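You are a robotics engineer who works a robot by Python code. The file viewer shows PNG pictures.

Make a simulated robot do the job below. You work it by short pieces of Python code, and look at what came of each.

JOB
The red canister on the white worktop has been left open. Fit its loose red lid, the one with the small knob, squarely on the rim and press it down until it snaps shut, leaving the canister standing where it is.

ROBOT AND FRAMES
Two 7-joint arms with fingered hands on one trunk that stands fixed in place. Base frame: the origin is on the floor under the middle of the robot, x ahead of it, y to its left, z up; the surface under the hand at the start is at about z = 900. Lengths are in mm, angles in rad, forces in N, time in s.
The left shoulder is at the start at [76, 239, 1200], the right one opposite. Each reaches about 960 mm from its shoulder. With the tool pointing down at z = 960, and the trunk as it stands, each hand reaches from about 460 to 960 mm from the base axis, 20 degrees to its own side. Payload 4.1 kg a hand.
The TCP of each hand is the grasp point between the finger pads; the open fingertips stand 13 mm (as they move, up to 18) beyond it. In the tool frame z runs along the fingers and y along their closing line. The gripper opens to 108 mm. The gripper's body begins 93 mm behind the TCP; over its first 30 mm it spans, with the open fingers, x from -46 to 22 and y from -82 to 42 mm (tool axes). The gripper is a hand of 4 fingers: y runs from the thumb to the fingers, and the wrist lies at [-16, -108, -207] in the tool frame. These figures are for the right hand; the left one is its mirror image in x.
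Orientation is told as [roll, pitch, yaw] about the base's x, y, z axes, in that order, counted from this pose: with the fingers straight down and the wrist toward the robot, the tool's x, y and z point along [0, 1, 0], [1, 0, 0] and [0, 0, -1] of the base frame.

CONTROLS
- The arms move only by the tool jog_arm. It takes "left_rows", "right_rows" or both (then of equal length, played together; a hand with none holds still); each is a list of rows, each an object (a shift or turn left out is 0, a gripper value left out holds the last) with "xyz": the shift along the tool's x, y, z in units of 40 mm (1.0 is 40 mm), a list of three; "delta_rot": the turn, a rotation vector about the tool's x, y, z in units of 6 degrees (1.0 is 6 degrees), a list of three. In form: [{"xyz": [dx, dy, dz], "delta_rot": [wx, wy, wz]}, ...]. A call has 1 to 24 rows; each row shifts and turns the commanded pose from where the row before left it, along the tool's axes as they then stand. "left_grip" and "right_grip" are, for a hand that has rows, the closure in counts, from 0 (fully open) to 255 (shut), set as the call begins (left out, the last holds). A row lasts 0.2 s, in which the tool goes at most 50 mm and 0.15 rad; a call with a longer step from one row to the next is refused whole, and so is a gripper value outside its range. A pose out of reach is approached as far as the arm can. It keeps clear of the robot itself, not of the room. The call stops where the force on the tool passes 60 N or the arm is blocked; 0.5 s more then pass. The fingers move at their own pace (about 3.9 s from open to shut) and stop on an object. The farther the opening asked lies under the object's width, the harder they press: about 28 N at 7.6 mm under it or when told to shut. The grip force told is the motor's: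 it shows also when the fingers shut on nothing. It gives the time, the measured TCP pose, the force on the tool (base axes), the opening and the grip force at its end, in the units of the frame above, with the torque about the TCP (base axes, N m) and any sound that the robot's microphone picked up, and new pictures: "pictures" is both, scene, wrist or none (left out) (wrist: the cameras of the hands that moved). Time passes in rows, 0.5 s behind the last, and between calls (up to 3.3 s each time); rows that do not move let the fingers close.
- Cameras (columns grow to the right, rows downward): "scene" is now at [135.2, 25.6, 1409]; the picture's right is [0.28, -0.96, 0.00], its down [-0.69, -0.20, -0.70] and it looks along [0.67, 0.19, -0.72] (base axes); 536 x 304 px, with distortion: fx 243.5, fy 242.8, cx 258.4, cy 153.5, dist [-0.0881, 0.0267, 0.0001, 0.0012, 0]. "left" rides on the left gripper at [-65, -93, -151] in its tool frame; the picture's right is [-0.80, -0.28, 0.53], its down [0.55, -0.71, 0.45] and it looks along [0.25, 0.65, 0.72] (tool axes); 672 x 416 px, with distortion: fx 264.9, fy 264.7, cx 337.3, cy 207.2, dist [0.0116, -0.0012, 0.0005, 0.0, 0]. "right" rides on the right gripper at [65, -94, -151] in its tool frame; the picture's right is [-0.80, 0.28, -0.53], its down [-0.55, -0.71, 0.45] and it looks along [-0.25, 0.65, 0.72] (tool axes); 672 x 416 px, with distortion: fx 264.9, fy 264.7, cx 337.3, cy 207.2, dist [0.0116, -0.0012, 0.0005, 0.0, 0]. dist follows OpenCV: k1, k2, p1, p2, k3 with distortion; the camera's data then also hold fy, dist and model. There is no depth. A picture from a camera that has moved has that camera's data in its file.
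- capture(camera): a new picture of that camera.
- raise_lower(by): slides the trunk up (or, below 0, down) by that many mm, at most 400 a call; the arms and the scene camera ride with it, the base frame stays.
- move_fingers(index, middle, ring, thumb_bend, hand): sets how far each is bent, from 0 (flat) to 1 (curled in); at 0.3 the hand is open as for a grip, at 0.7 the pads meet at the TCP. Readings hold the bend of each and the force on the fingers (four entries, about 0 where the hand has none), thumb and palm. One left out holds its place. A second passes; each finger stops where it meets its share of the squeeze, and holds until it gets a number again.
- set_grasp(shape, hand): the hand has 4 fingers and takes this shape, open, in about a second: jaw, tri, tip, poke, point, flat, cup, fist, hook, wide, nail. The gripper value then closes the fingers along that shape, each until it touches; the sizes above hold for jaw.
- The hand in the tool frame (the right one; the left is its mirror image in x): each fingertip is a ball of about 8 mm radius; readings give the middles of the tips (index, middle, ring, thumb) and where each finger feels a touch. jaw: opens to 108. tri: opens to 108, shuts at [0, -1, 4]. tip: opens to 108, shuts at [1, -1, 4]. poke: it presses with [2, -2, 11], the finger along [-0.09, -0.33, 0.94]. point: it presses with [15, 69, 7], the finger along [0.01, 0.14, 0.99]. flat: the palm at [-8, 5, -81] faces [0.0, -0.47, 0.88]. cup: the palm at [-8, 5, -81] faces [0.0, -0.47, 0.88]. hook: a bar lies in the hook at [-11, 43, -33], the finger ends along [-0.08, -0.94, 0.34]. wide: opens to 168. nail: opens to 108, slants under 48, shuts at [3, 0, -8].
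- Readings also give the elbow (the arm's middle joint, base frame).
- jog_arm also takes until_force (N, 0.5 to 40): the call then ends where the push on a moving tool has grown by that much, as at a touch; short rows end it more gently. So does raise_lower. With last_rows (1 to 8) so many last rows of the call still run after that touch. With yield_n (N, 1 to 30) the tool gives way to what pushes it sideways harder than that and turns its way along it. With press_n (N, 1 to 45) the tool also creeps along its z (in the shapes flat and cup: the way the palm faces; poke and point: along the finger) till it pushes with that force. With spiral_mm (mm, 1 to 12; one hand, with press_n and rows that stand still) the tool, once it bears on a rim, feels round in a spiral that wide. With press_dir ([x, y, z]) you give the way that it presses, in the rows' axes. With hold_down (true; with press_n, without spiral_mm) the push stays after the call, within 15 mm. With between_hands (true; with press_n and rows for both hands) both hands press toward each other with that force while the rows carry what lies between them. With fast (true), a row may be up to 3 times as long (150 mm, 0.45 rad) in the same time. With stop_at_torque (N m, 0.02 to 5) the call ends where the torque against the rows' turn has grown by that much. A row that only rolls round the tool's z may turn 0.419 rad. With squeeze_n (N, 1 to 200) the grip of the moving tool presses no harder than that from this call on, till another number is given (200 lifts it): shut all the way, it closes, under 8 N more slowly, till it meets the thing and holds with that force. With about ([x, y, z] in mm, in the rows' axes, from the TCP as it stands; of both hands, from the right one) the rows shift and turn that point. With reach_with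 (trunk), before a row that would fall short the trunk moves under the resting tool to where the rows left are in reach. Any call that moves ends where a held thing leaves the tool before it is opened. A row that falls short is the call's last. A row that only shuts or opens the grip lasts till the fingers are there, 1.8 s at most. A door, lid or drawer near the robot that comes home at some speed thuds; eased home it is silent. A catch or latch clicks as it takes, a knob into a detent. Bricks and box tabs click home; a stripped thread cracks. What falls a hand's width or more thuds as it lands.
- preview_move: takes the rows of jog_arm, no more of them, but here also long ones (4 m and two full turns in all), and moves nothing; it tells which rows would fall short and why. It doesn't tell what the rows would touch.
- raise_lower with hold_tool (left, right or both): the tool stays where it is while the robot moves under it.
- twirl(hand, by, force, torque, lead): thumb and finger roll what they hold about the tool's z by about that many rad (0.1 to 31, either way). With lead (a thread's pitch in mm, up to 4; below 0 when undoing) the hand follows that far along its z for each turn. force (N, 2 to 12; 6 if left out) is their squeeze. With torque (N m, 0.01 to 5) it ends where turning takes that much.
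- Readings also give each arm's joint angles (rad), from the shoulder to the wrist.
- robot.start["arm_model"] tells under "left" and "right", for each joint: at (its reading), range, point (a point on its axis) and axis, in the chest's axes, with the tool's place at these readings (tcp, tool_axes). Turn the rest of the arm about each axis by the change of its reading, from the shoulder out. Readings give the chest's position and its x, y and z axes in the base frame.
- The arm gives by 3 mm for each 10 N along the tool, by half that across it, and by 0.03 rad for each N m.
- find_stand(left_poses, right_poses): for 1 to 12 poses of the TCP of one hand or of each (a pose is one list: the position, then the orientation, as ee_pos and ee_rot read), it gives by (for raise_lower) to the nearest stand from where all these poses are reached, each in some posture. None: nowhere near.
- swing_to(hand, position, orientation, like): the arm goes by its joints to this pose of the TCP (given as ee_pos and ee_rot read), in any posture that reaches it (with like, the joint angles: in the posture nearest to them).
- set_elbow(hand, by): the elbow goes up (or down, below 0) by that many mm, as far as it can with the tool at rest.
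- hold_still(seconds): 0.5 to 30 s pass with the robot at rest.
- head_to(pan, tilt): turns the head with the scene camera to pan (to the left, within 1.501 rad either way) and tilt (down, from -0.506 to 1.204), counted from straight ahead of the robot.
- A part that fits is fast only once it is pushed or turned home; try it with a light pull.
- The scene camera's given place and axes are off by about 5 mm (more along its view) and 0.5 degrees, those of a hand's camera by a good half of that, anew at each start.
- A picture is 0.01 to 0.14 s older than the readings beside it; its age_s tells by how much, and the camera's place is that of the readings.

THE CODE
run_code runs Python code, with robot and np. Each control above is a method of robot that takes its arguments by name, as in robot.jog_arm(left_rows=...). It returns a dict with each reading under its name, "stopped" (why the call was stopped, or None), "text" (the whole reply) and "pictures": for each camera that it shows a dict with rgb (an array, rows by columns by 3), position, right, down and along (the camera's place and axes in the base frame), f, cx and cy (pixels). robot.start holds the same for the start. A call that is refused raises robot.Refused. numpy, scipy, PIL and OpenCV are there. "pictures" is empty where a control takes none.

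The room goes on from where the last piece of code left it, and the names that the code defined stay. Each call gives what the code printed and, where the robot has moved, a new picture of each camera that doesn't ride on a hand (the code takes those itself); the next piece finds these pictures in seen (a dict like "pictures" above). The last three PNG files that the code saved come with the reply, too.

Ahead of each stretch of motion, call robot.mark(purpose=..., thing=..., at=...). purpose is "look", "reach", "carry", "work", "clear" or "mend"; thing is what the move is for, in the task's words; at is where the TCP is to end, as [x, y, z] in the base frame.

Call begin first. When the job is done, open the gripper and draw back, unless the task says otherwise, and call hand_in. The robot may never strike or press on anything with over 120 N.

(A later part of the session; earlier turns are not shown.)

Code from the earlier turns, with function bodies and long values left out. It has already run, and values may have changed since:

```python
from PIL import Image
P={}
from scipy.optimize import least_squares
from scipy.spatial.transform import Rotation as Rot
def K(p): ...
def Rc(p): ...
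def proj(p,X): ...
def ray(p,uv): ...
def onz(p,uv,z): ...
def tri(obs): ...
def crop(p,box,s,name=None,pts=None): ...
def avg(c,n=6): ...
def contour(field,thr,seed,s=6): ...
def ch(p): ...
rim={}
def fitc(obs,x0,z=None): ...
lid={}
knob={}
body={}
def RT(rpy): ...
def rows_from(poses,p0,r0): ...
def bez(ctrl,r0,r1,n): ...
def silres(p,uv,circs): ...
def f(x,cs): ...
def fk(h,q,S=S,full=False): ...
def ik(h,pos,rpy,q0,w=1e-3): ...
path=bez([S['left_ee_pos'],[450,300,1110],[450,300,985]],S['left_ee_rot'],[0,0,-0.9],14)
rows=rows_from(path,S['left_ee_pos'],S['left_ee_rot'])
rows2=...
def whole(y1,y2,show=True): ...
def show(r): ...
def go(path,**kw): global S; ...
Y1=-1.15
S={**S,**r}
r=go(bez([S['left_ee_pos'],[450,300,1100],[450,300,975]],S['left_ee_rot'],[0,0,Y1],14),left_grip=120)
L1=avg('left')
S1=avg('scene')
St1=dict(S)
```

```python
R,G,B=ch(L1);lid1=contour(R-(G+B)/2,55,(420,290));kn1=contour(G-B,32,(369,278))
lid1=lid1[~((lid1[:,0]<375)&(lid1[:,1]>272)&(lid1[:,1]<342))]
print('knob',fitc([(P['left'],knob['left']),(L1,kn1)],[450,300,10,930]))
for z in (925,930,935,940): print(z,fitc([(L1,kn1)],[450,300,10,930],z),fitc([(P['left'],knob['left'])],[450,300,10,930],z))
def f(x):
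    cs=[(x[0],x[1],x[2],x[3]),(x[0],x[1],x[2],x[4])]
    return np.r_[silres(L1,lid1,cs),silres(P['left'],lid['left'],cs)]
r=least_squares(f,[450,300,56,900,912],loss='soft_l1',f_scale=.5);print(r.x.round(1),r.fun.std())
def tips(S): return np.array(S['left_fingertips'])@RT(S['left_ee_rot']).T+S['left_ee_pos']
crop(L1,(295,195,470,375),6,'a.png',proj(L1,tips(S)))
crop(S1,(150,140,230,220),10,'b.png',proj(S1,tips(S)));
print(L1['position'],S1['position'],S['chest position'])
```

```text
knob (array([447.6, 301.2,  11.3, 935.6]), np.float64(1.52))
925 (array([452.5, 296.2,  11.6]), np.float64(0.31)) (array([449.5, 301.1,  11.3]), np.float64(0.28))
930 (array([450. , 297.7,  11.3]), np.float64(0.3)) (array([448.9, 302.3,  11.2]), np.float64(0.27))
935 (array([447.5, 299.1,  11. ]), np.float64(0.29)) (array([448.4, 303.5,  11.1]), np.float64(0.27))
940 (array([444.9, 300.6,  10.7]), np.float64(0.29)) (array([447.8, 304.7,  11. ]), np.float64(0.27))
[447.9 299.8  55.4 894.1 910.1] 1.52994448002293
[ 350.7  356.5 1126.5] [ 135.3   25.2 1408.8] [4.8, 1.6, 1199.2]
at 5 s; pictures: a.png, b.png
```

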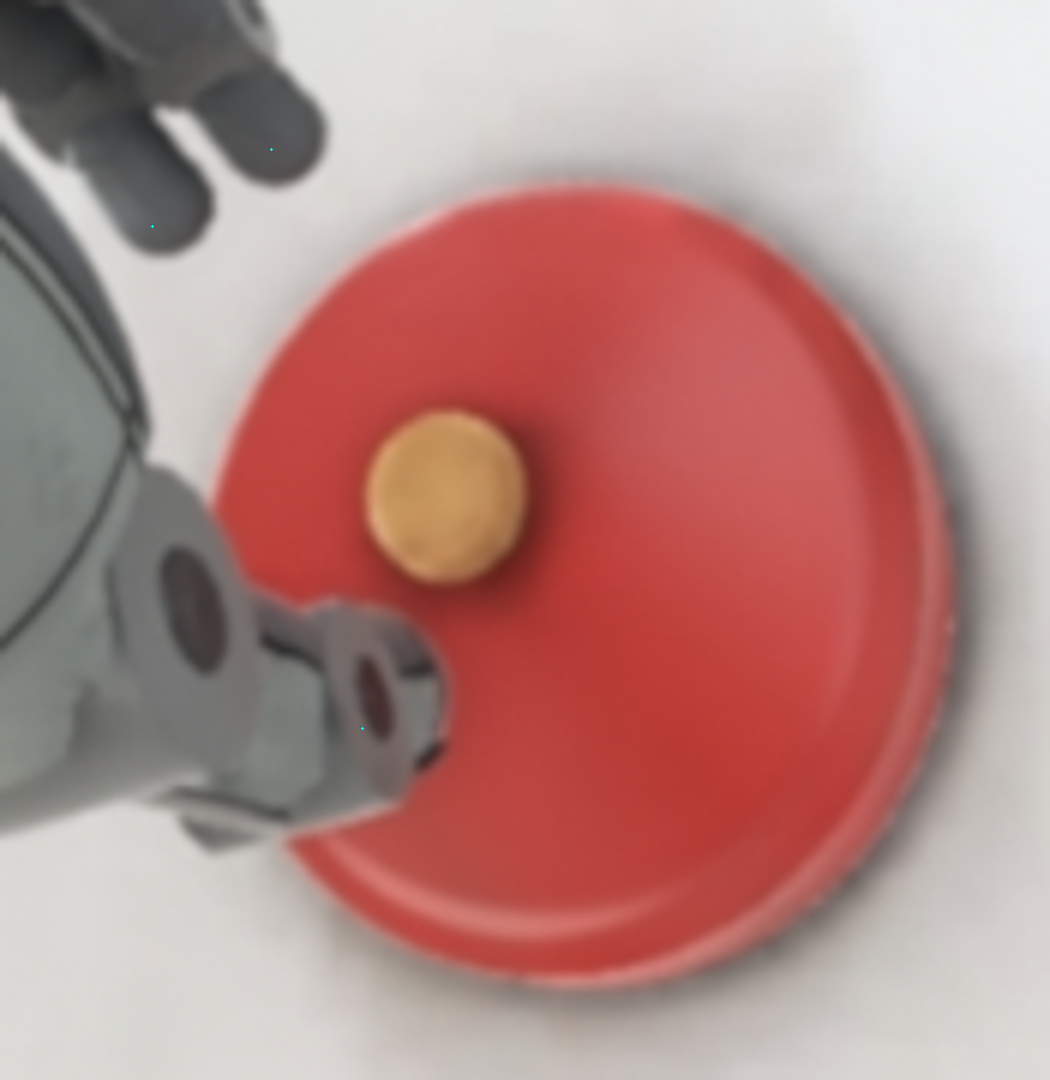

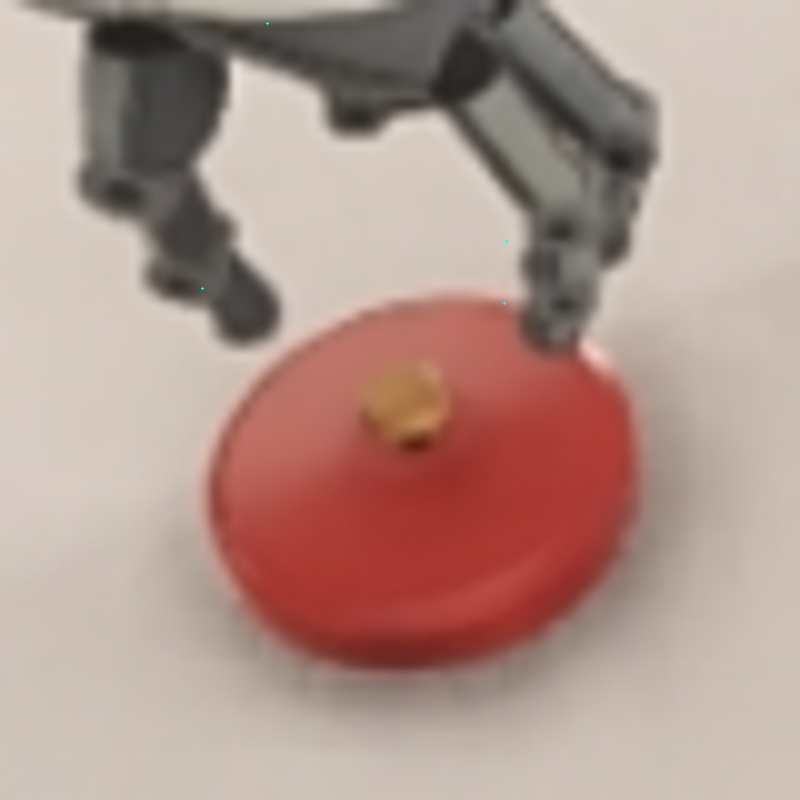

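```python
S0=robot.start
def tipsh(S,h): return np.array(S[h+'_fingertips'])@RT(S[h+'_ee_rot']).T+S[h+'_ee_pos']
a=crop(P['scene'],(60,25,140,90),10,None,proj(P['scene'],tipsh(S0,'left')));b=crop(P['scene'],(330,40,385,105),10,None,proj(P['scene'],tipsh(S0,'right')))
Image.fromarray(np.hstack([a,b])).save('a.png')
a=crop(P['left'],(280,165,350,235),10,None,proj(P['left'],tipsh(S0,'left')));b=crop(P['right'],(325,165,395,235),10,None,proj(P['right'],tipsh(S0,'right')))
Image.fromarray(np.hstack([a,b])).save('b.png')
print(proj(P['scene'],tipsh(S0,'left')),proj(P['scene'],tipsh(S0,'right')),proj(P['left'],tipsh(S0,'left')),proj(P['right'],tipsh(S0,'right')))
```

```text
[[121.17637955  46.77938681]
 [115.27940137  46.01813487]
 [107.57062802  43.73267574]
 [ 71.91915474  70.8562009 ]] [[343.30906955  60.57615532]
 [351.80726429  61.95485643]
 [360.47690922  61.13955711]
 [350.2035307   87.43216666]] [[330.80920963 196.19452207]
 [314.05264005 206.54606266]
 [295.44370524 216.94092974]
 [367.05727386 357.89646327]] [[344.44140912 195.57738702]
 [361.58746622 208.36478501]
 [380.81827639 217.161717  ]
 [311.31344632 359.21923523]]
at 5 s; pictures: a.png, b.png
```

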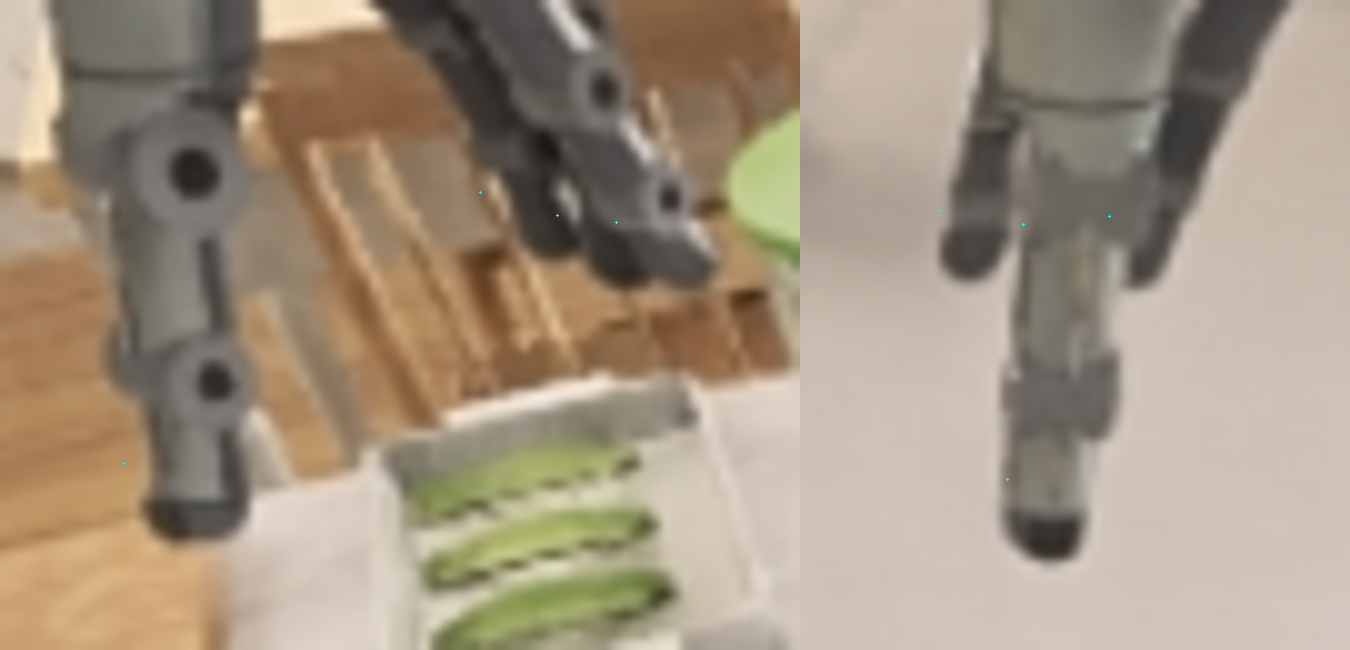

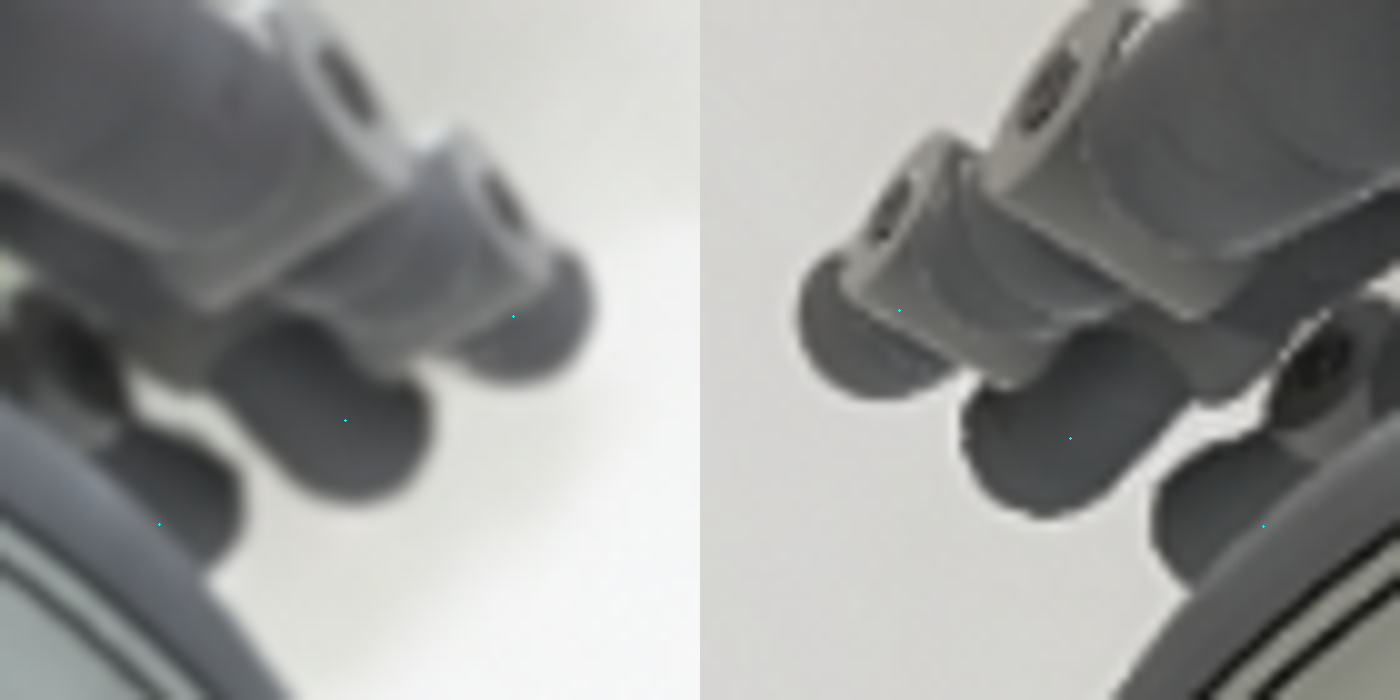

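```python
def px(box,s,x,y): return (box[0]+(x+.5)/s-.5,box[1]+(y+.5)/s-.5)
def corr(p,e):
    q=dict(p);M=Rc(p);q['position']=p['position']+M.T@e[:3];M2=Rot.from_rotvec(e[3:6]/1000).as_matrix()@M
    q['right'],q['down'],q['along']=M2;return q
views={'s0':('scene',P['scene']),'s1':('scene',S1),'l0':('left',P['left']),'l1':('left',L1),'r0':('right',P['right'])}
tl0,tr0,tl1=tipsh(S0,'left'),tipsh(S0,'right'),tipsh(St1,'left')
marks=[('l1',tl1[0],(339.9,216.4),1.5),('l1',tl1[1],(321.4,228.2),1.5),('s1',tl1[3],(174.15,170.65),.7),('s1',tl1[0],(204.75,171.55),.8),
('s0',tl0[3],px((60,25),10,196,500),1.2),('s0',tl0[0],px((60,25),10,683,256),1),('s0',tl0[1],px((60,25),10,620,256),1),('s0',tl0[2],px((60,25),10,550,226),1),
('s0',tr0[0],px((330,40),10,170,250),.8),('s0',tr0[3],px((330,40),10,246,522),1.2),
('l0',tl0[0],px((280,165),10,513,302),1.5),('l0',tl0[1],px((280,165),10,352,422),1.5),('l0',tl0[2],px((280,165),10,162,502),1.5),
('r0',tr0[0],px((325,165),10,182,317),1.5),('r0',tr0[1],px((325,165),10,345,435),1.5),('r0',tr0[2],px((325,165),10,534,522),1.5)]
rims=[('s0',rim['scene']),('l0',rim['left']),('r0',rim['right'])]
bodies=[('s0',body['scene']),('l0',body['left']),('r0',body['right'])]
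lids=[('s0',lid['scene']),('l0',lid['left']),('l1',lid1)]
knobs=[('s0',knob['scene']),('l0',knob['left']),('l1',kn1)]
def sub(u,n=50): return u[np.linspace(0,len(u)-1,n).astype(int)]
def unpack(x):
    E={'scene':x[:6],'left':x[6:12],'right':x[12:18]};g=x[18:32];ev=x[32:].reshape(-1,6)
    V={k:corr(p,E[c]+ev[i]) for i,(k,(c,p)) in enumerate(views.items())};return E,g,ev,V
def F(x):
    E,g,ev,V=unpack(x)
    cx,cy,ri,ro,zr,z0,lx,ly,lr,lz0,lz1,kr,kz,rb=g
    o=[E['scene']/[5,5,8,9,9,9],E['left']/[3,3,4,5,5,5],E['right']/[3,3,4,5,5,5],(ev/[.5,.5,.5,2,2,2]).ravel(),[(z0-900)/5,(lz0-z0-1)/2,(ro-rb-1.5)/1]]
    for v,X,uv,s in marks:o.append((proj(V[v],X)[0]-uv)/s)
    for v,u in rims:o.append(silres(V[v],sub(u),[(cx,cy,ri,zr)])/.8)
    for v,u in bodies:o.append(silres(V[v],sub(u),[(cx,cy,ro,zr),(cx,cy,ro,z0+3),(cx,cy,rb,z0)])/1.)
    for v,u in lids:o.append(silres(V[v],sub(u),[(lx,ly,lr,lz0),(lx,ly,lr,lz1)])/1.)
    for v,u in knobs:o.append(silres(V[v],sub(u,20),[(lx,ly,kr,kz),(lx,ly,kr,kz-3)])/(1.5 if v=='s0' else .8))
    return np.concatenate(o)
x0=np.r_[np.zeros(18),[800,250,50.5,52,1035,900,449,300,55,900,912,11,935,50],np.zeros(6*len(views))]
r=least_squares(F,x0,loss='soft_l1',diff_step=None,x_scale=1.);XB=r.x
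E,g,ev,V=unpack(XB);np.set_printoptions(suppress=True,precision=2)
print(E);sd=np.sqrt(np.diag(np.linalg.inv(r.jac.T@r.jac)))
for n,a,b in zip('cx,cy,ri,ro,zr,z0,lx,ly,lr,lz0,lz1,kr,kz,rb'.split(','),g,sd[18:32]):print(n,round(a,1),round(b,1))
print(ev,r.cost)
def circ(x,y,r,z,n=90):
    th=np.linspace(0,2*np.pi,n,endpoint=False);return np.c_[x+r*np.cos(th),y+r*np.sin(th),np.full(n,z)]
cx,cy,ri,ro,zr,z0,lx,ly,lr,lz0,lz1,kr,kz,rb=g
pts=np.vstack([circ(lx,ly,lr,lz0),circ(lx,ly,lr,lz1),circ(lx,ly,kr,kz,30),[[lx,ly,z] for z in range(900,941,5)]])
crop(L1,(295,195,470,375),6,'a.png',proj(V['l1'],pts));crop(P['scene'],(165,163,220,213),18,'b.png',proj(V['s0'],pts));
```

```text
{'scene': array([-10.09,   2.07,  -8.49, -13.05,  -2.2 ,   0.68]), 'left': array([ 0.9 ,  2.85, -5.15, -4.69,  4.58, -0.54]), 'right': array([ 1.31,  0.45,  2.28, -1.99,  0.01,  0.78])}
cx 800.7 2.1
cy 247.4 1.0
ri 50.8 0.3
ro 51.2 0.3
zr 1036.6 1.6
z0 898.7 2.1
lx 445.6 0.9
ly 303.6 0.7
lr 55.4 0.3
lz0 900.2 1.9
lz1 914.4 1.7
kr 10.6 0.1
kz 939.6 1.5
rb 51.6 0.5
[[-0.04  0.01 -0.03 -0.43 -0.12  0.09]
 [-0.01  0.01  0.    0.05  0.02 -0.05]
 [ 0.16 -0.12 -0.07 -1.22 -0.   -0.02]
 [-0.14  0.18  0.02  0.51  0.56 -0.07]
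 [ 0.03  0.01  0.03 -0.3   0.    0.12]] 38.88501464195893
at 5 s; pictures: a.png, b.png
```

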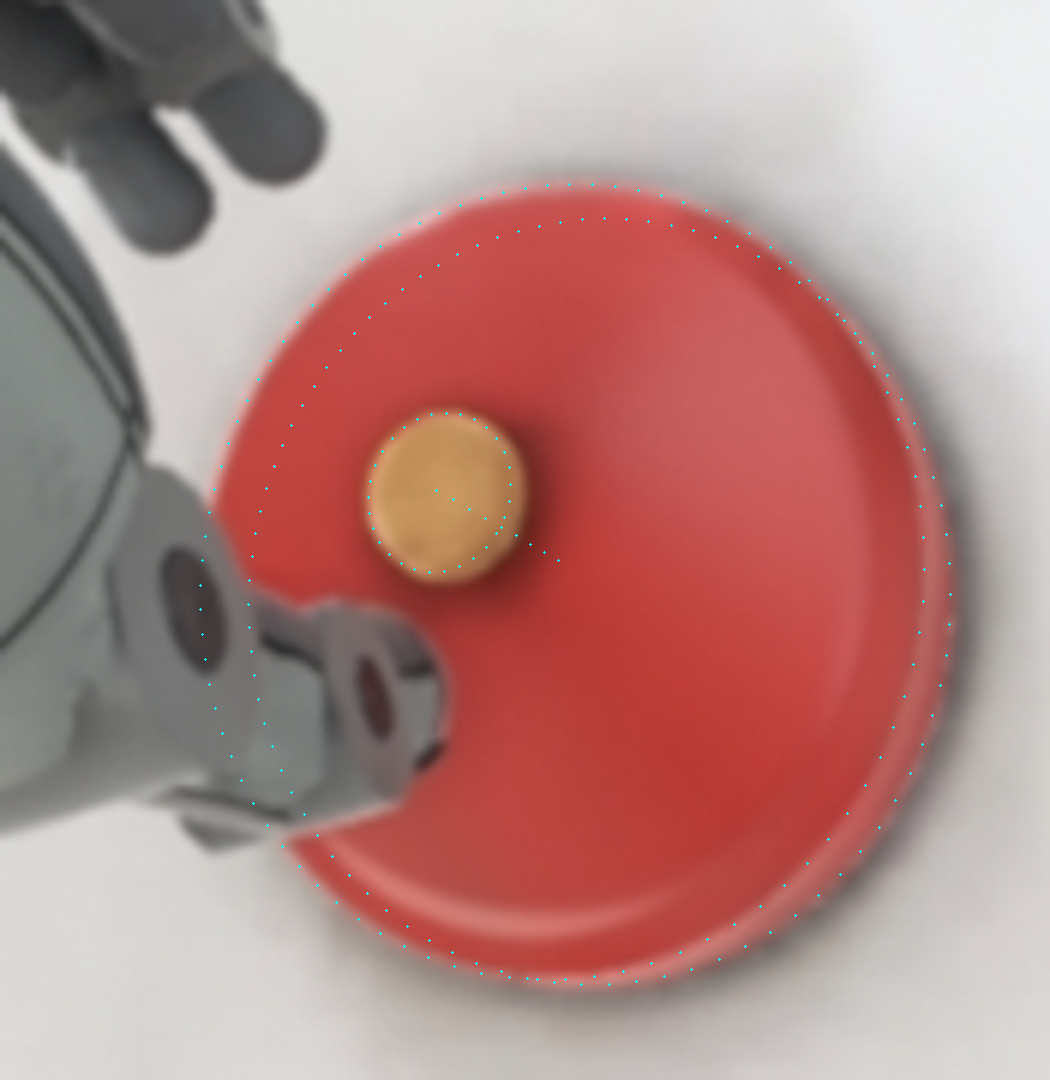

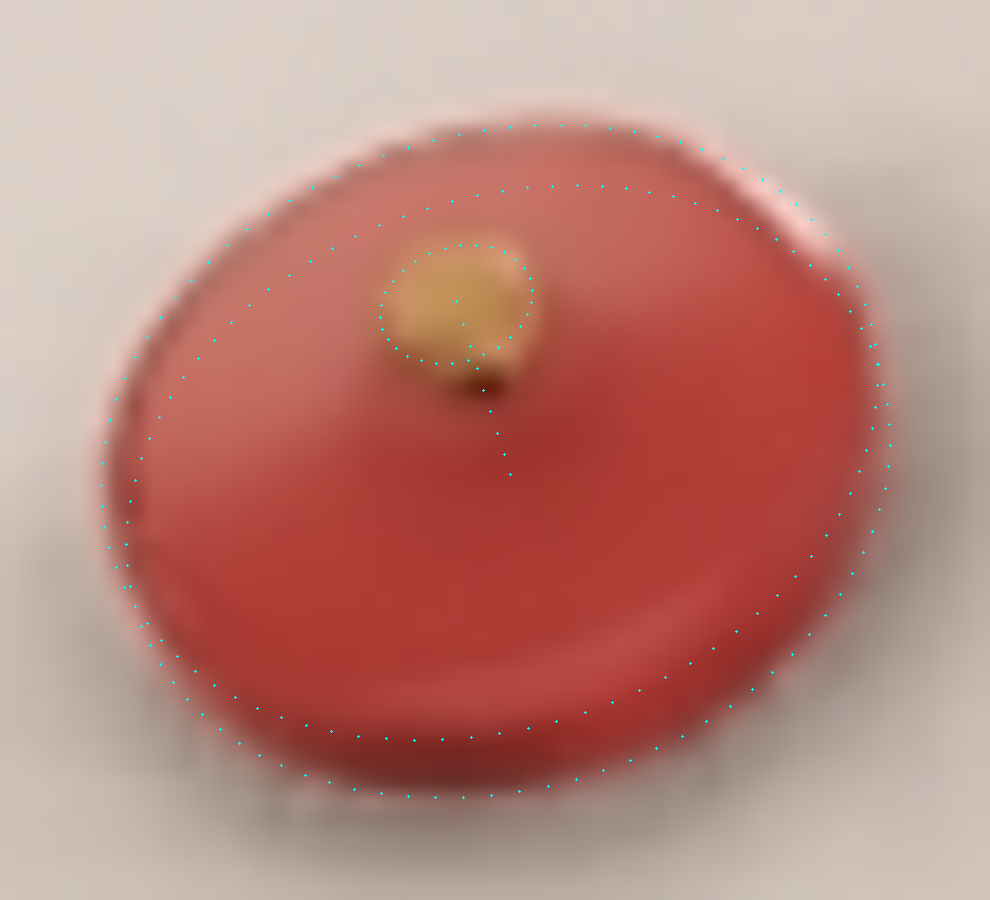

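```python
robot.mark(purpose='reach',thing='knob of the red lid',at=[445.4,304,935])
r=go(bez([S['left_ee_pos'],[445.4,304,960],[445.4,304,935]],S['left_ee_rot'],[0,0,Y1],9),left_grip=170,until_force=3)
L2=avg('left');S2=avg('scene');St2=dict(S)
crop(L2,(280,150,470,345),5,'a.png',proj(corr(L2,E['left']),np.vstack([pts,tips(S)])));crop(S2,(150,140,230,220),10,'b.png');
```

```text
stopped stopped in row 9 (left hand): the force on the tool changed by as much as was asked; the commanded pose now lies on the row's line, as far along as the tool got
time 7.5
left_ee_pos [446.6, 305.4, 938.9]
left_ee_rot [-0.007, -0.001, -1.154]
left_ft_force [-0.1, 0.2, 0.4]
left_wrist_torque [0.0, 0.0, 0.01]
left_grip_width 36.7
left_finger_force 0.1
left_finger forces [0.1, 0.4, 0.1, 0.0, 0.0, 0.0]
left_fingertips [[-9.5, 25.8, 3.7], [9.1, 26.0, 3.9], [27.2, -8.1, -59.1], [1.3, -25.9, 2.8]]
left_joint angles [0.129, 1.152, -0.038, 2.4, 1.534, -1.312, -0.284]
left_elbow [138.5, 586.1, 1049.9]
left_touch [None, [13.3, 24.7, 13.0], None, None]
left joints allow a turn about the tool's z of [3.316, -0.349]
stopped in row 9 (left hand) the force on the tool changed by as much as was asked; the commanded pose now lies on the row's line, as far along as the tool got
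at 7 s; pictures: scene, a.png, b.png
```

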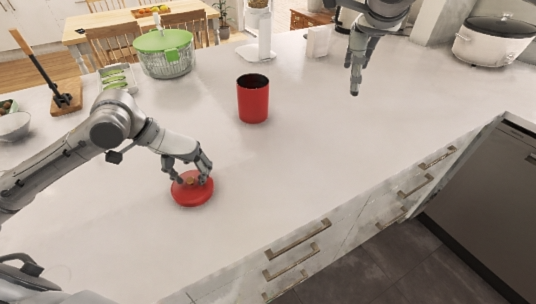

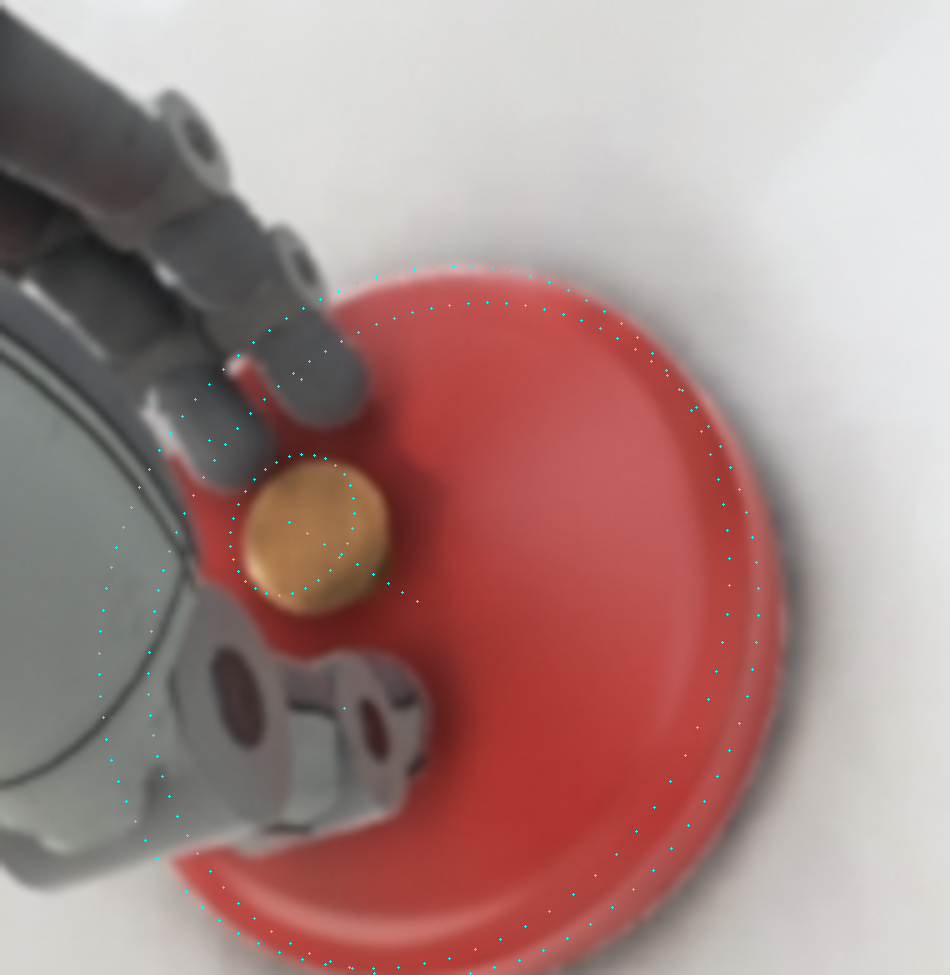

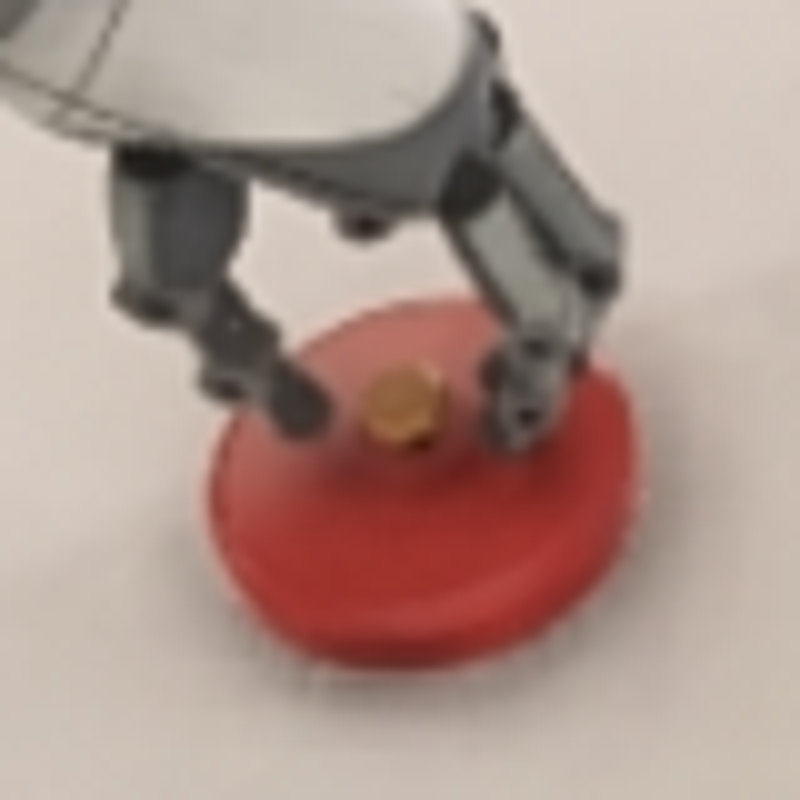

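```python
R,G,B=ch(L2);lid2=contour(R-(G+B)/2,50,(400,270));kn2=contour((G-B)/(G+B+10),0.13,(343,257))
lid2=lid2[((lid2[:,0]>372)|(lid2[:,1]>332)|((lid2[:,1]<209)&(lid2[:,0]>352)))]
views['l2']=('left',L2);views['s2']=('scene',S2);tl2=tipsh(St2,'left')
marks+=[('l2',tl2[0],px((280,150),5,321,381),1.5),('l2',tl2[1],px((280,150),5,226,445),1.5),('s2',tl2[3],px((150,140),10,300,410),.7)]
lids.append(('l2',lid2));knobs.append(('l2',kn2))
def F(x):
    E,g,ev,V=unpack(x[:-3]);kt,r2,z2=x[-3:]
    cx,cy,ri,ro,zr,z0,lx,ly,lr,lz0,lz1,kr,kz,rb=g
    o=[E['scene']/[5,5,8,9,9,9],E['left']/[3,3,4,5,5,5],E['right']/[3,3,4,5,5,5],(ev/[.5,.5,.5,2,2,2]).ravel(),[(z0-900)/5,(lz0-z0-1)/2,(ro-rb-1.5)/1,(r2-49)/3,(z2-lz1-6)/4]]
    for v,X,uv,s in marks:o.append((proj(V[v],X)[0]-uv)/s)
    for v,u in rims:o.append(silres(V[v],sub(u),[(cx,cy,ri,zr)])/.8)
    for v,u in bodies:o.append(silres(V[v],sub(u),[(cx,cy,ro,zr),(cx,cy,ro,z0+3),(cx,cy,rb,z0)])/1.)
    for v,u in lids:o.append(silres(V[v],sub(u),[(lx,ly,lr,lz0),(lx,ly,lr,lz1),(lx,ly,r2,z2)])/1.)
    for v,u in knobs:o.append(silres(V[v],sub(u,20),[(lx,ly,kr,kz),(lx,ly,kr,kz-kt)])/(1.5 if v=='s0' else .8))
    return np.concatenate(o)
r=least_squares(F,np.r_[XB,np.zeros(12),4,49,919],loss='soft_l1');XB2=r.x
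E,g,ev,V=unpack(XB2[:-3]);print(E,XB2[-3:]);sd=np.sqrt(np.diag(np.linalg.inv(r.jac.T@r.jac)))
for n,a,b in zip('cx,cy,ri,ro,zr,z0,lx,ly,lr,lz0,lz1,kr,kz,rb'.split(','),g,sd[18:32]):print(n,round(a,1),round(b,1))
print(ev,r.cost)
cx,cy,ri,ro,zr,z0,lx,ly,lr,lz0,lz1,kr,kz,rb=g;kt,r2,z2=XB2[-3:]
pts=np.vstack([circ(lx,ly,lr,lz0),circ(lx,ly,lr,lz1),circ(lx,ly,r2,z2),circ(lx,ly,kr,kz,30),circ(lx,ly,kr,kz-kt,30),tl2])
crop(L2,(280,160,470,355),5,'a.png',proj(V['l2'],pts))
print('knob in tool',RT(S['left_ee_rot']).T@(np.array([lx,ly,kz])-S['left_ee_pos']))
```

```text
{'scene': array([-10.35,   1.8 ,  -8.47, -12.69,  -2.43,   0.42]), 'left': array([-0.27,  2.9 , -4.2 , -5.41,  2.27, -1.03]), 'right': array([ 1.3 ,  0.44,  2.41, -1.88,  0.16,  1.18])} [  5.31  49.   919.99]
cx 800.5 2.0
cy 247.3 0.9
ri 50.8 0.2
ro 51.2 0.3
zr 1036.5 1.5
z0 898.7 1.9
lx 445.7 0.8
ly 303.9 0.7
lr 55.4 0.3
lz0 900.2 1.5
lz1 914.0 1.5
kr 10.6 0.2
kz 939.8 1.4
rb 51.6 0.5
[[-0.03  0.03 -0.03 -0.28 -0.19  0.13]
 [ 0.    0.01  0.01  0.12 -0.06 -0.03]
 [ 0.29 -0.07 -0.11 -1.09 -0.24 -0.25]
 [ 0.25  0.4  -0.57  1.72 -0.77  0.09]
 [ 0.03  0.01  0.03 -0.28  0.03  0.18]
 [-1.72 -0.2   0.94 -1.06  1.68 -0.  ]
 [-0.01 -0.02 -0.   -0.2   0.13 -0.08]] 60.44896516318556
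knob in tool [-1.41  1.06 -0.91]
at 7 s; pictures: a.png
```

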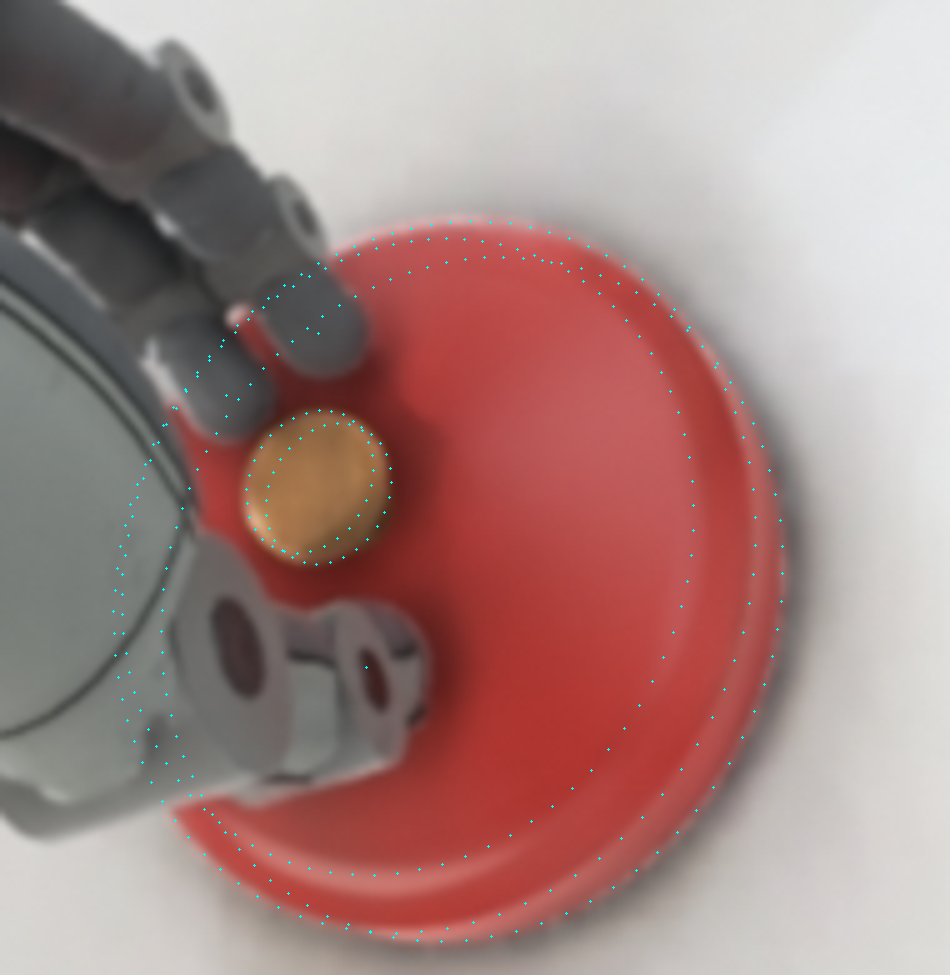

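```python
robot.mark(purpose='reach',thing='knob of the red lid',at=[445.2,304.6,939])
r=robot.jog_arm(left_rows=[{'xyz':[-1.5/40,0,0]}]+[{'xyz':[0,0,0]}]*6,left_grip=255,squeeze_n=16);S={**S,**r};show(r)
L3=avg('left');S3=avg('scene');St3=dict(S)
crop(L3,(280,160,470,355),5,'a.png',proj(corr(L3,E['left']),np.vstack([pts[:-4],tips(S)])));crop(S3,(150,140,230,220),10,'b.png');
```

```text
stopped None
time 9.3
left_ee_pos [442.8, 303.7, 940.4]
left_ee_rot [-0.007, 0.002, -1.157]
left_ft_force [0.0, -0.3, 0.0]
left_wrist_torque [0.05, -0.03, 0.02]
left_grip_width 11.5
left_finger_force 10.8
left_finger forces [5.6, 8.2, 0.0, 0.0, 12.8, 0.1]
left_fingertips [[-10.3, 12.2, 3.8], [10.2, 15.3, 3.8], [27.9, -7.2, -64.1], [-0.3, -14.8, 2.9]]
left_joint angles [0.124, 1.155, -0.037, 2.407, 1.532, -1.312, -0.281]
left_elbow [137.2, 586.3, 1050.4]
left_mean force [-0.3, -0.03, 0.97]
left_touch [[-6.6, 8.5, 2.9], [8.4, 11.0, 4.8], None, [0.0, -10.4, 5.1]]
right_mean force [-0.01, 0.15, 0.18]
left joints allow a turn about the tool's z of [3.491, -0.349]
at 9 s; pictures: scene, a.png, b.png
```

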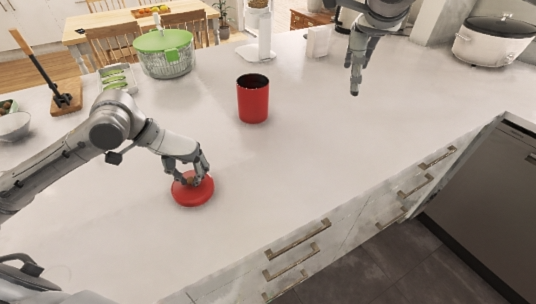

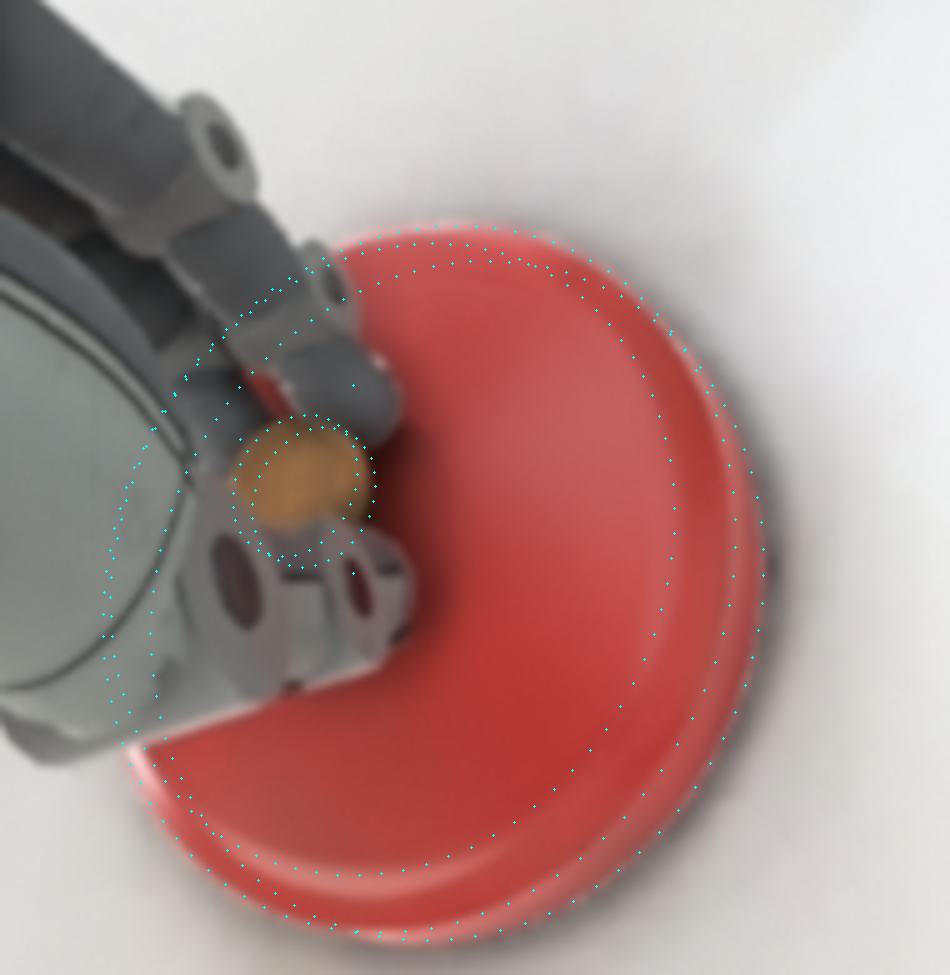

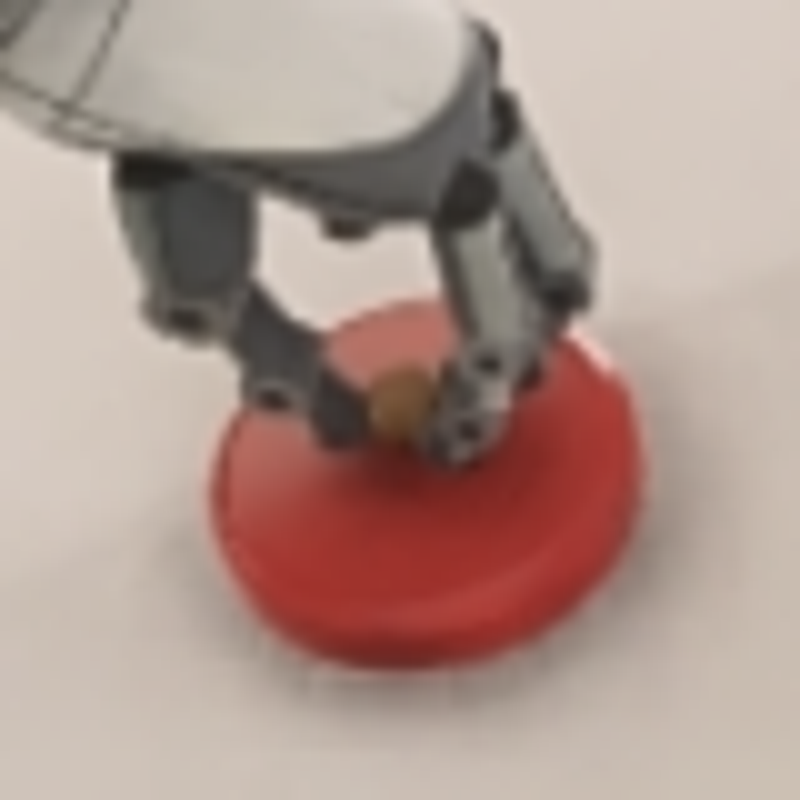

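```python
robot.mark(purpose='carry',thing='red lid',at=[800.5,247.3,1075])
p=np.array(S['left_ee_pos'])
r=go(bez([p,p+[3,0,35]],S['left_ee_rot'],S['left_ee_rot'],5))
L4=avg('left');S4=avg('scene');St4=dict(S)
def to_tool(S,X): return (np.array(X)-S['left_ee_pos'])@RT(S['left_ee_rot'])
def to_base(S,X): return np.array(X)@RT(S['left_ee_rot']).T+S['left_ee_pos']
lidT=to_tool(St3,pts[:-4])
crop(L4,(280,160,470,355),5,'a.png',proj(corr(L4,E['left']),to_base(S,lidT)));crop(S4,(145,130,225,210),10,'b.png',proj(corr(S4,E['scene']),to_base(S,lidT)));
```

```text
stopped None
time 10.8
left_ee_pos [449.1, 303.8, 974.0]
left_ee_rot [-0.007, 0.001, -1.155]
left_ft_force [0.8, 0.2, -0.5]
left_wrist_torque [0.01, -0.01, 0.01]
left_grip_width 10.5
left_finger_force 11.0
left_finger forces [6.0, 6.7, 0.0, 0.0, 13.8, 0.0]
left_fingertips [[-8.9, 11.8, 3.7], [9.9, 14.2, 4.4], [26.7, -4.0, -70.6], [-0.3, -14.8, 2.9]]
left_joint angles [0.183, 1.197, 0.005, 2.41, 1.616, -1.337, -0.239]
left_elbow [148.8, 595.1, 1070.4]
left_touch [[-6.2, 9.2, 2.5], [8.6, 11.0, 3.4], None, [1.6, -10.8, 4.1]]
left joints allow a turn about the tool's z of [3.316, -0.349]
at 11 s; pictures: scene, a.png, b.png
```

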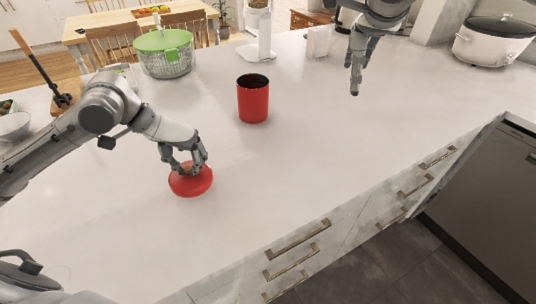

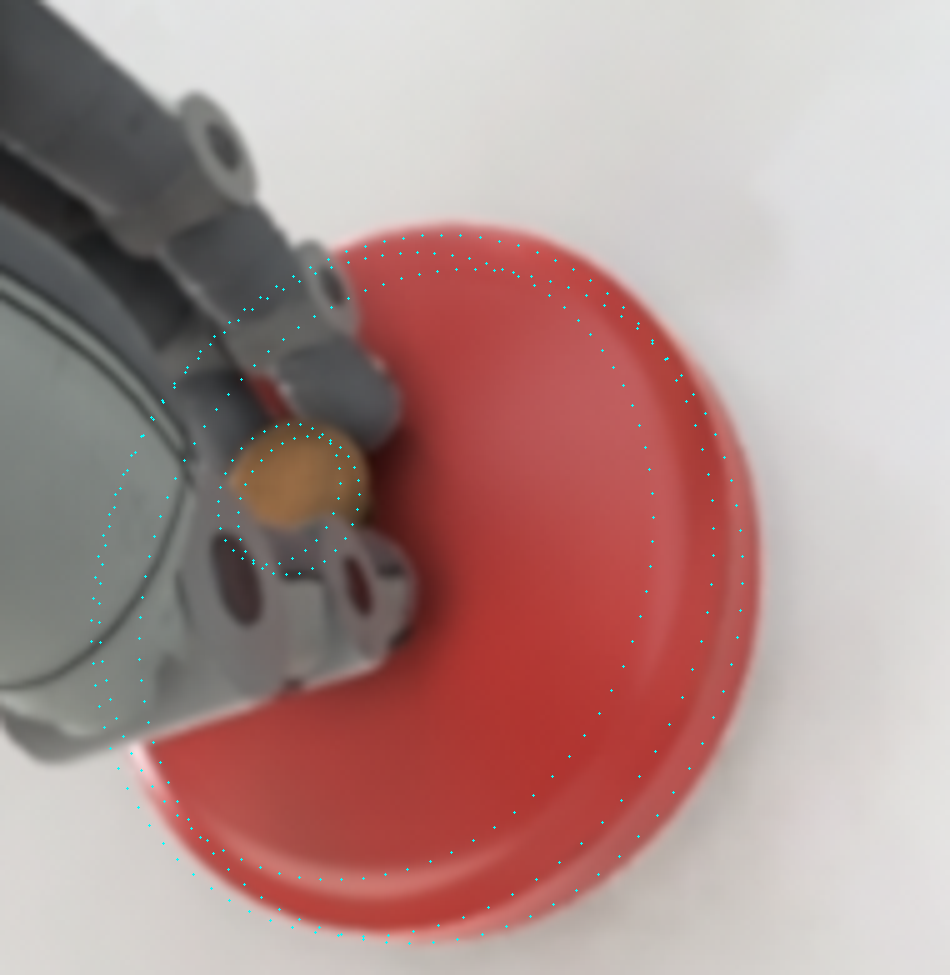

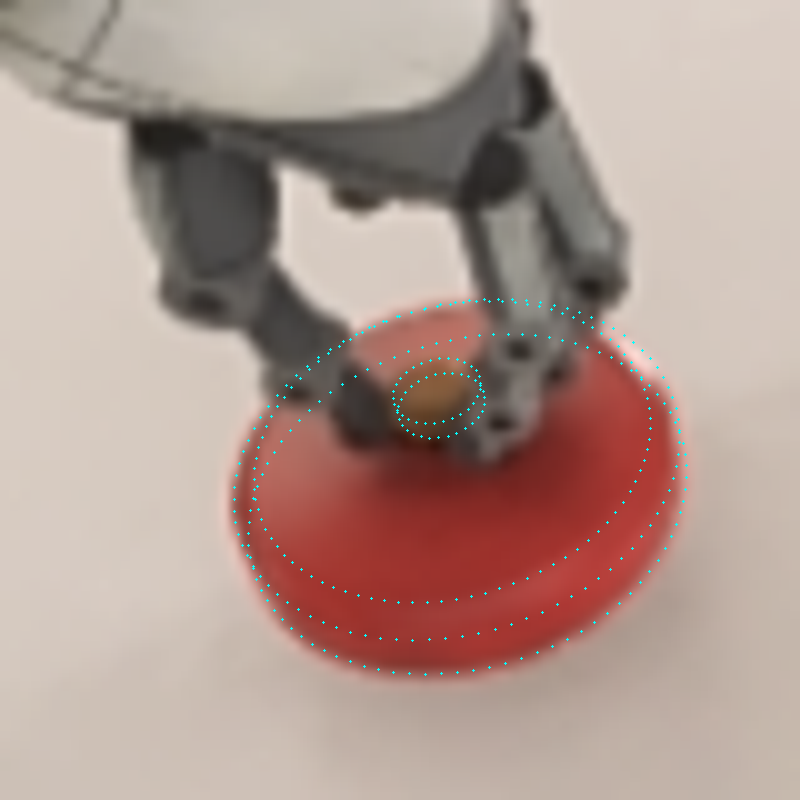

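```python
for s,l in [(S0,P['left']),(St1,L1),(St2,L2),(St3,L3),(St4,L4)]:
    print(to_tool(s,l['position']),s['left_ee_pos'],fk('left',s['left_joint angles'],s)[0]-s['left_ee_pos'],s['chest position'])
for i in range(3):
    r=robot.capture(camera='left');print([k for k in r],r.get('left_ee_pos'),r['pictures']['left']['position'])
Y2=-0.8
path=bez([S['left_ee_pos'],[470,302,1130],[620,275,1150],[790,250,1135]],S['left_ee_rot'],[0,0,Y2],18)
print(robot.preview_move(left_rows=rows_from(path+[([800.5,247.3,1045],[0,0,Y2])],S['left_ee_pos'],S['left_ee_rot']))['text'])
print(np.array([p for p,_ in path]).round())
```

```text
[ -63.9   -93.24 -150.97] [494.4, 469.7, 1211.0] [-3.95 -1.74  2.91] [4.8, 2.0, 1199.5]
[ -65.03  -92.69 -151.56] [448.7, 299.1, 975.2] [-3.59 -1.06  2.63] [4.8, 1.6, 1199.2]
[ -67.43  -94.74 -151.23] [446.6, 305.4, 938.9] [-3.71 -2.51  3.3 ] [4.8, 1.7, 1199.5]
[ -64.56  -94.7  -150.26] [442.8, 303.7, 940.4] [-2.34 -0.98  1.47] [4.8, 1.6, 1199.5]
[ -67.81  -95.32 -151.43] [449.1, 303.8, 974.0] [-4.81 -1.53  2.76] [4.9, 1.7, 1199.5]
['stopped', 'text', 'taken', 'pictures'] None [ 349.6  363.9 1126. ]
['stopped', 'text', 'taken', 'pictures'] None [ 349.6  363.9 1126. ]
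['stopped', 'text', 'taken', 'pictures'] None [ 349.6  363.9 1126. ]
every row is in reach
left fingertips at the last pose, as now bent (base frame): [[800.0, 233.0, 1042.0], [815.0, 245.0, 1042.0], [814.0, 270.0, 1118.0], [788.0, 259.0, 1043.0]]
[[ 450.  304.  978.]
 [ 451.  304.  988.]
 [ 455.  303. 1005.]
 [ 463.  302. 1026.]
 [ 475.  300. 1050.]
 [ 493.  297. 1074.]
 [ 518.  293. 1095.]
 [ 547.  288. 1112.]
 [ 580.  283. 1124.]
 [ 614.  277. 1132.]
 [ 648.  272. 1137.]
 [ 681.  267. 1139.]
 [ 710.  262. 1139.]
 [ 737.  258. 1138.]
 [ 759.  255. 1137.]
 [ 776.  252. 1136.]
 [ 786.  251. 1135.]
 [ 790.  250. 1135.]]
at 11 s; pictures: scene
```

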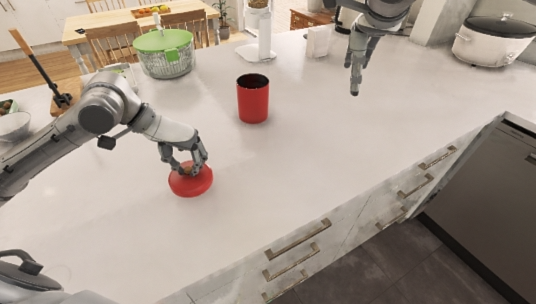

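```python
robot.mark(purpose='carry',thing='red lid',at=[800.5,247.3,1075])
r=go(bez([S['left_ee_pos'],[470,302,1120],[620,275,1145],[800,248,1120]],S['left_ee_rot'],[0,0,Y2],19))
L5=avg('left');S5=avg('scene');R5=avg('right');St5=dict(S)
rimp=circ(cx,cy,ro,zr)
crop(L5,(270,160,520,400),4,'a.png',proj(corr(L5,E['left']),rimp));crop(S5,(210,30,300,130),10,'b.png',proj(corr(S5,E['scene']),rimp));crop(R5,(20,0,240,190),5,'c.png',proj(corr(R5,E['right']),rimp));
```

```text
stopped None
time 15.2
left_ee_pos [798.7, 248.7, 1121.8]
left_ee_rot [0.004, 0.002, -0.799]
left_ft_force [0.4, -0.4, -0.4]
left_wrist_torque [-0.03, 0.05, 0.0]
left_grip_width 10.7
left_finger_force 16.2
left_finger forces [8.9, 10.8, 0.1, 0.0, 15.3, 0.0]
left_fingertips [[-8.8, 10.8, 4.7], [9.1, 13.8, 4.8], [26.7, -4.0, -70.6], [-0.3, -14.8, 2.9]]
left_joint angles [1.253, 0.785, -0.546, 1.269, 1.356, -1.464, -0.201]
left_elbow [427.6, 418.2, 1181.9]
left_touch [[-6.7, 8.4, 3.3], [8.2, 10.4, 3.9], None, [1.0, -11.5, 3.0]]
left joints allow a turn about the tool's z of [0.524, -2.618]
at 15 s; pictures: scene, a.png, b.png, c.png
```

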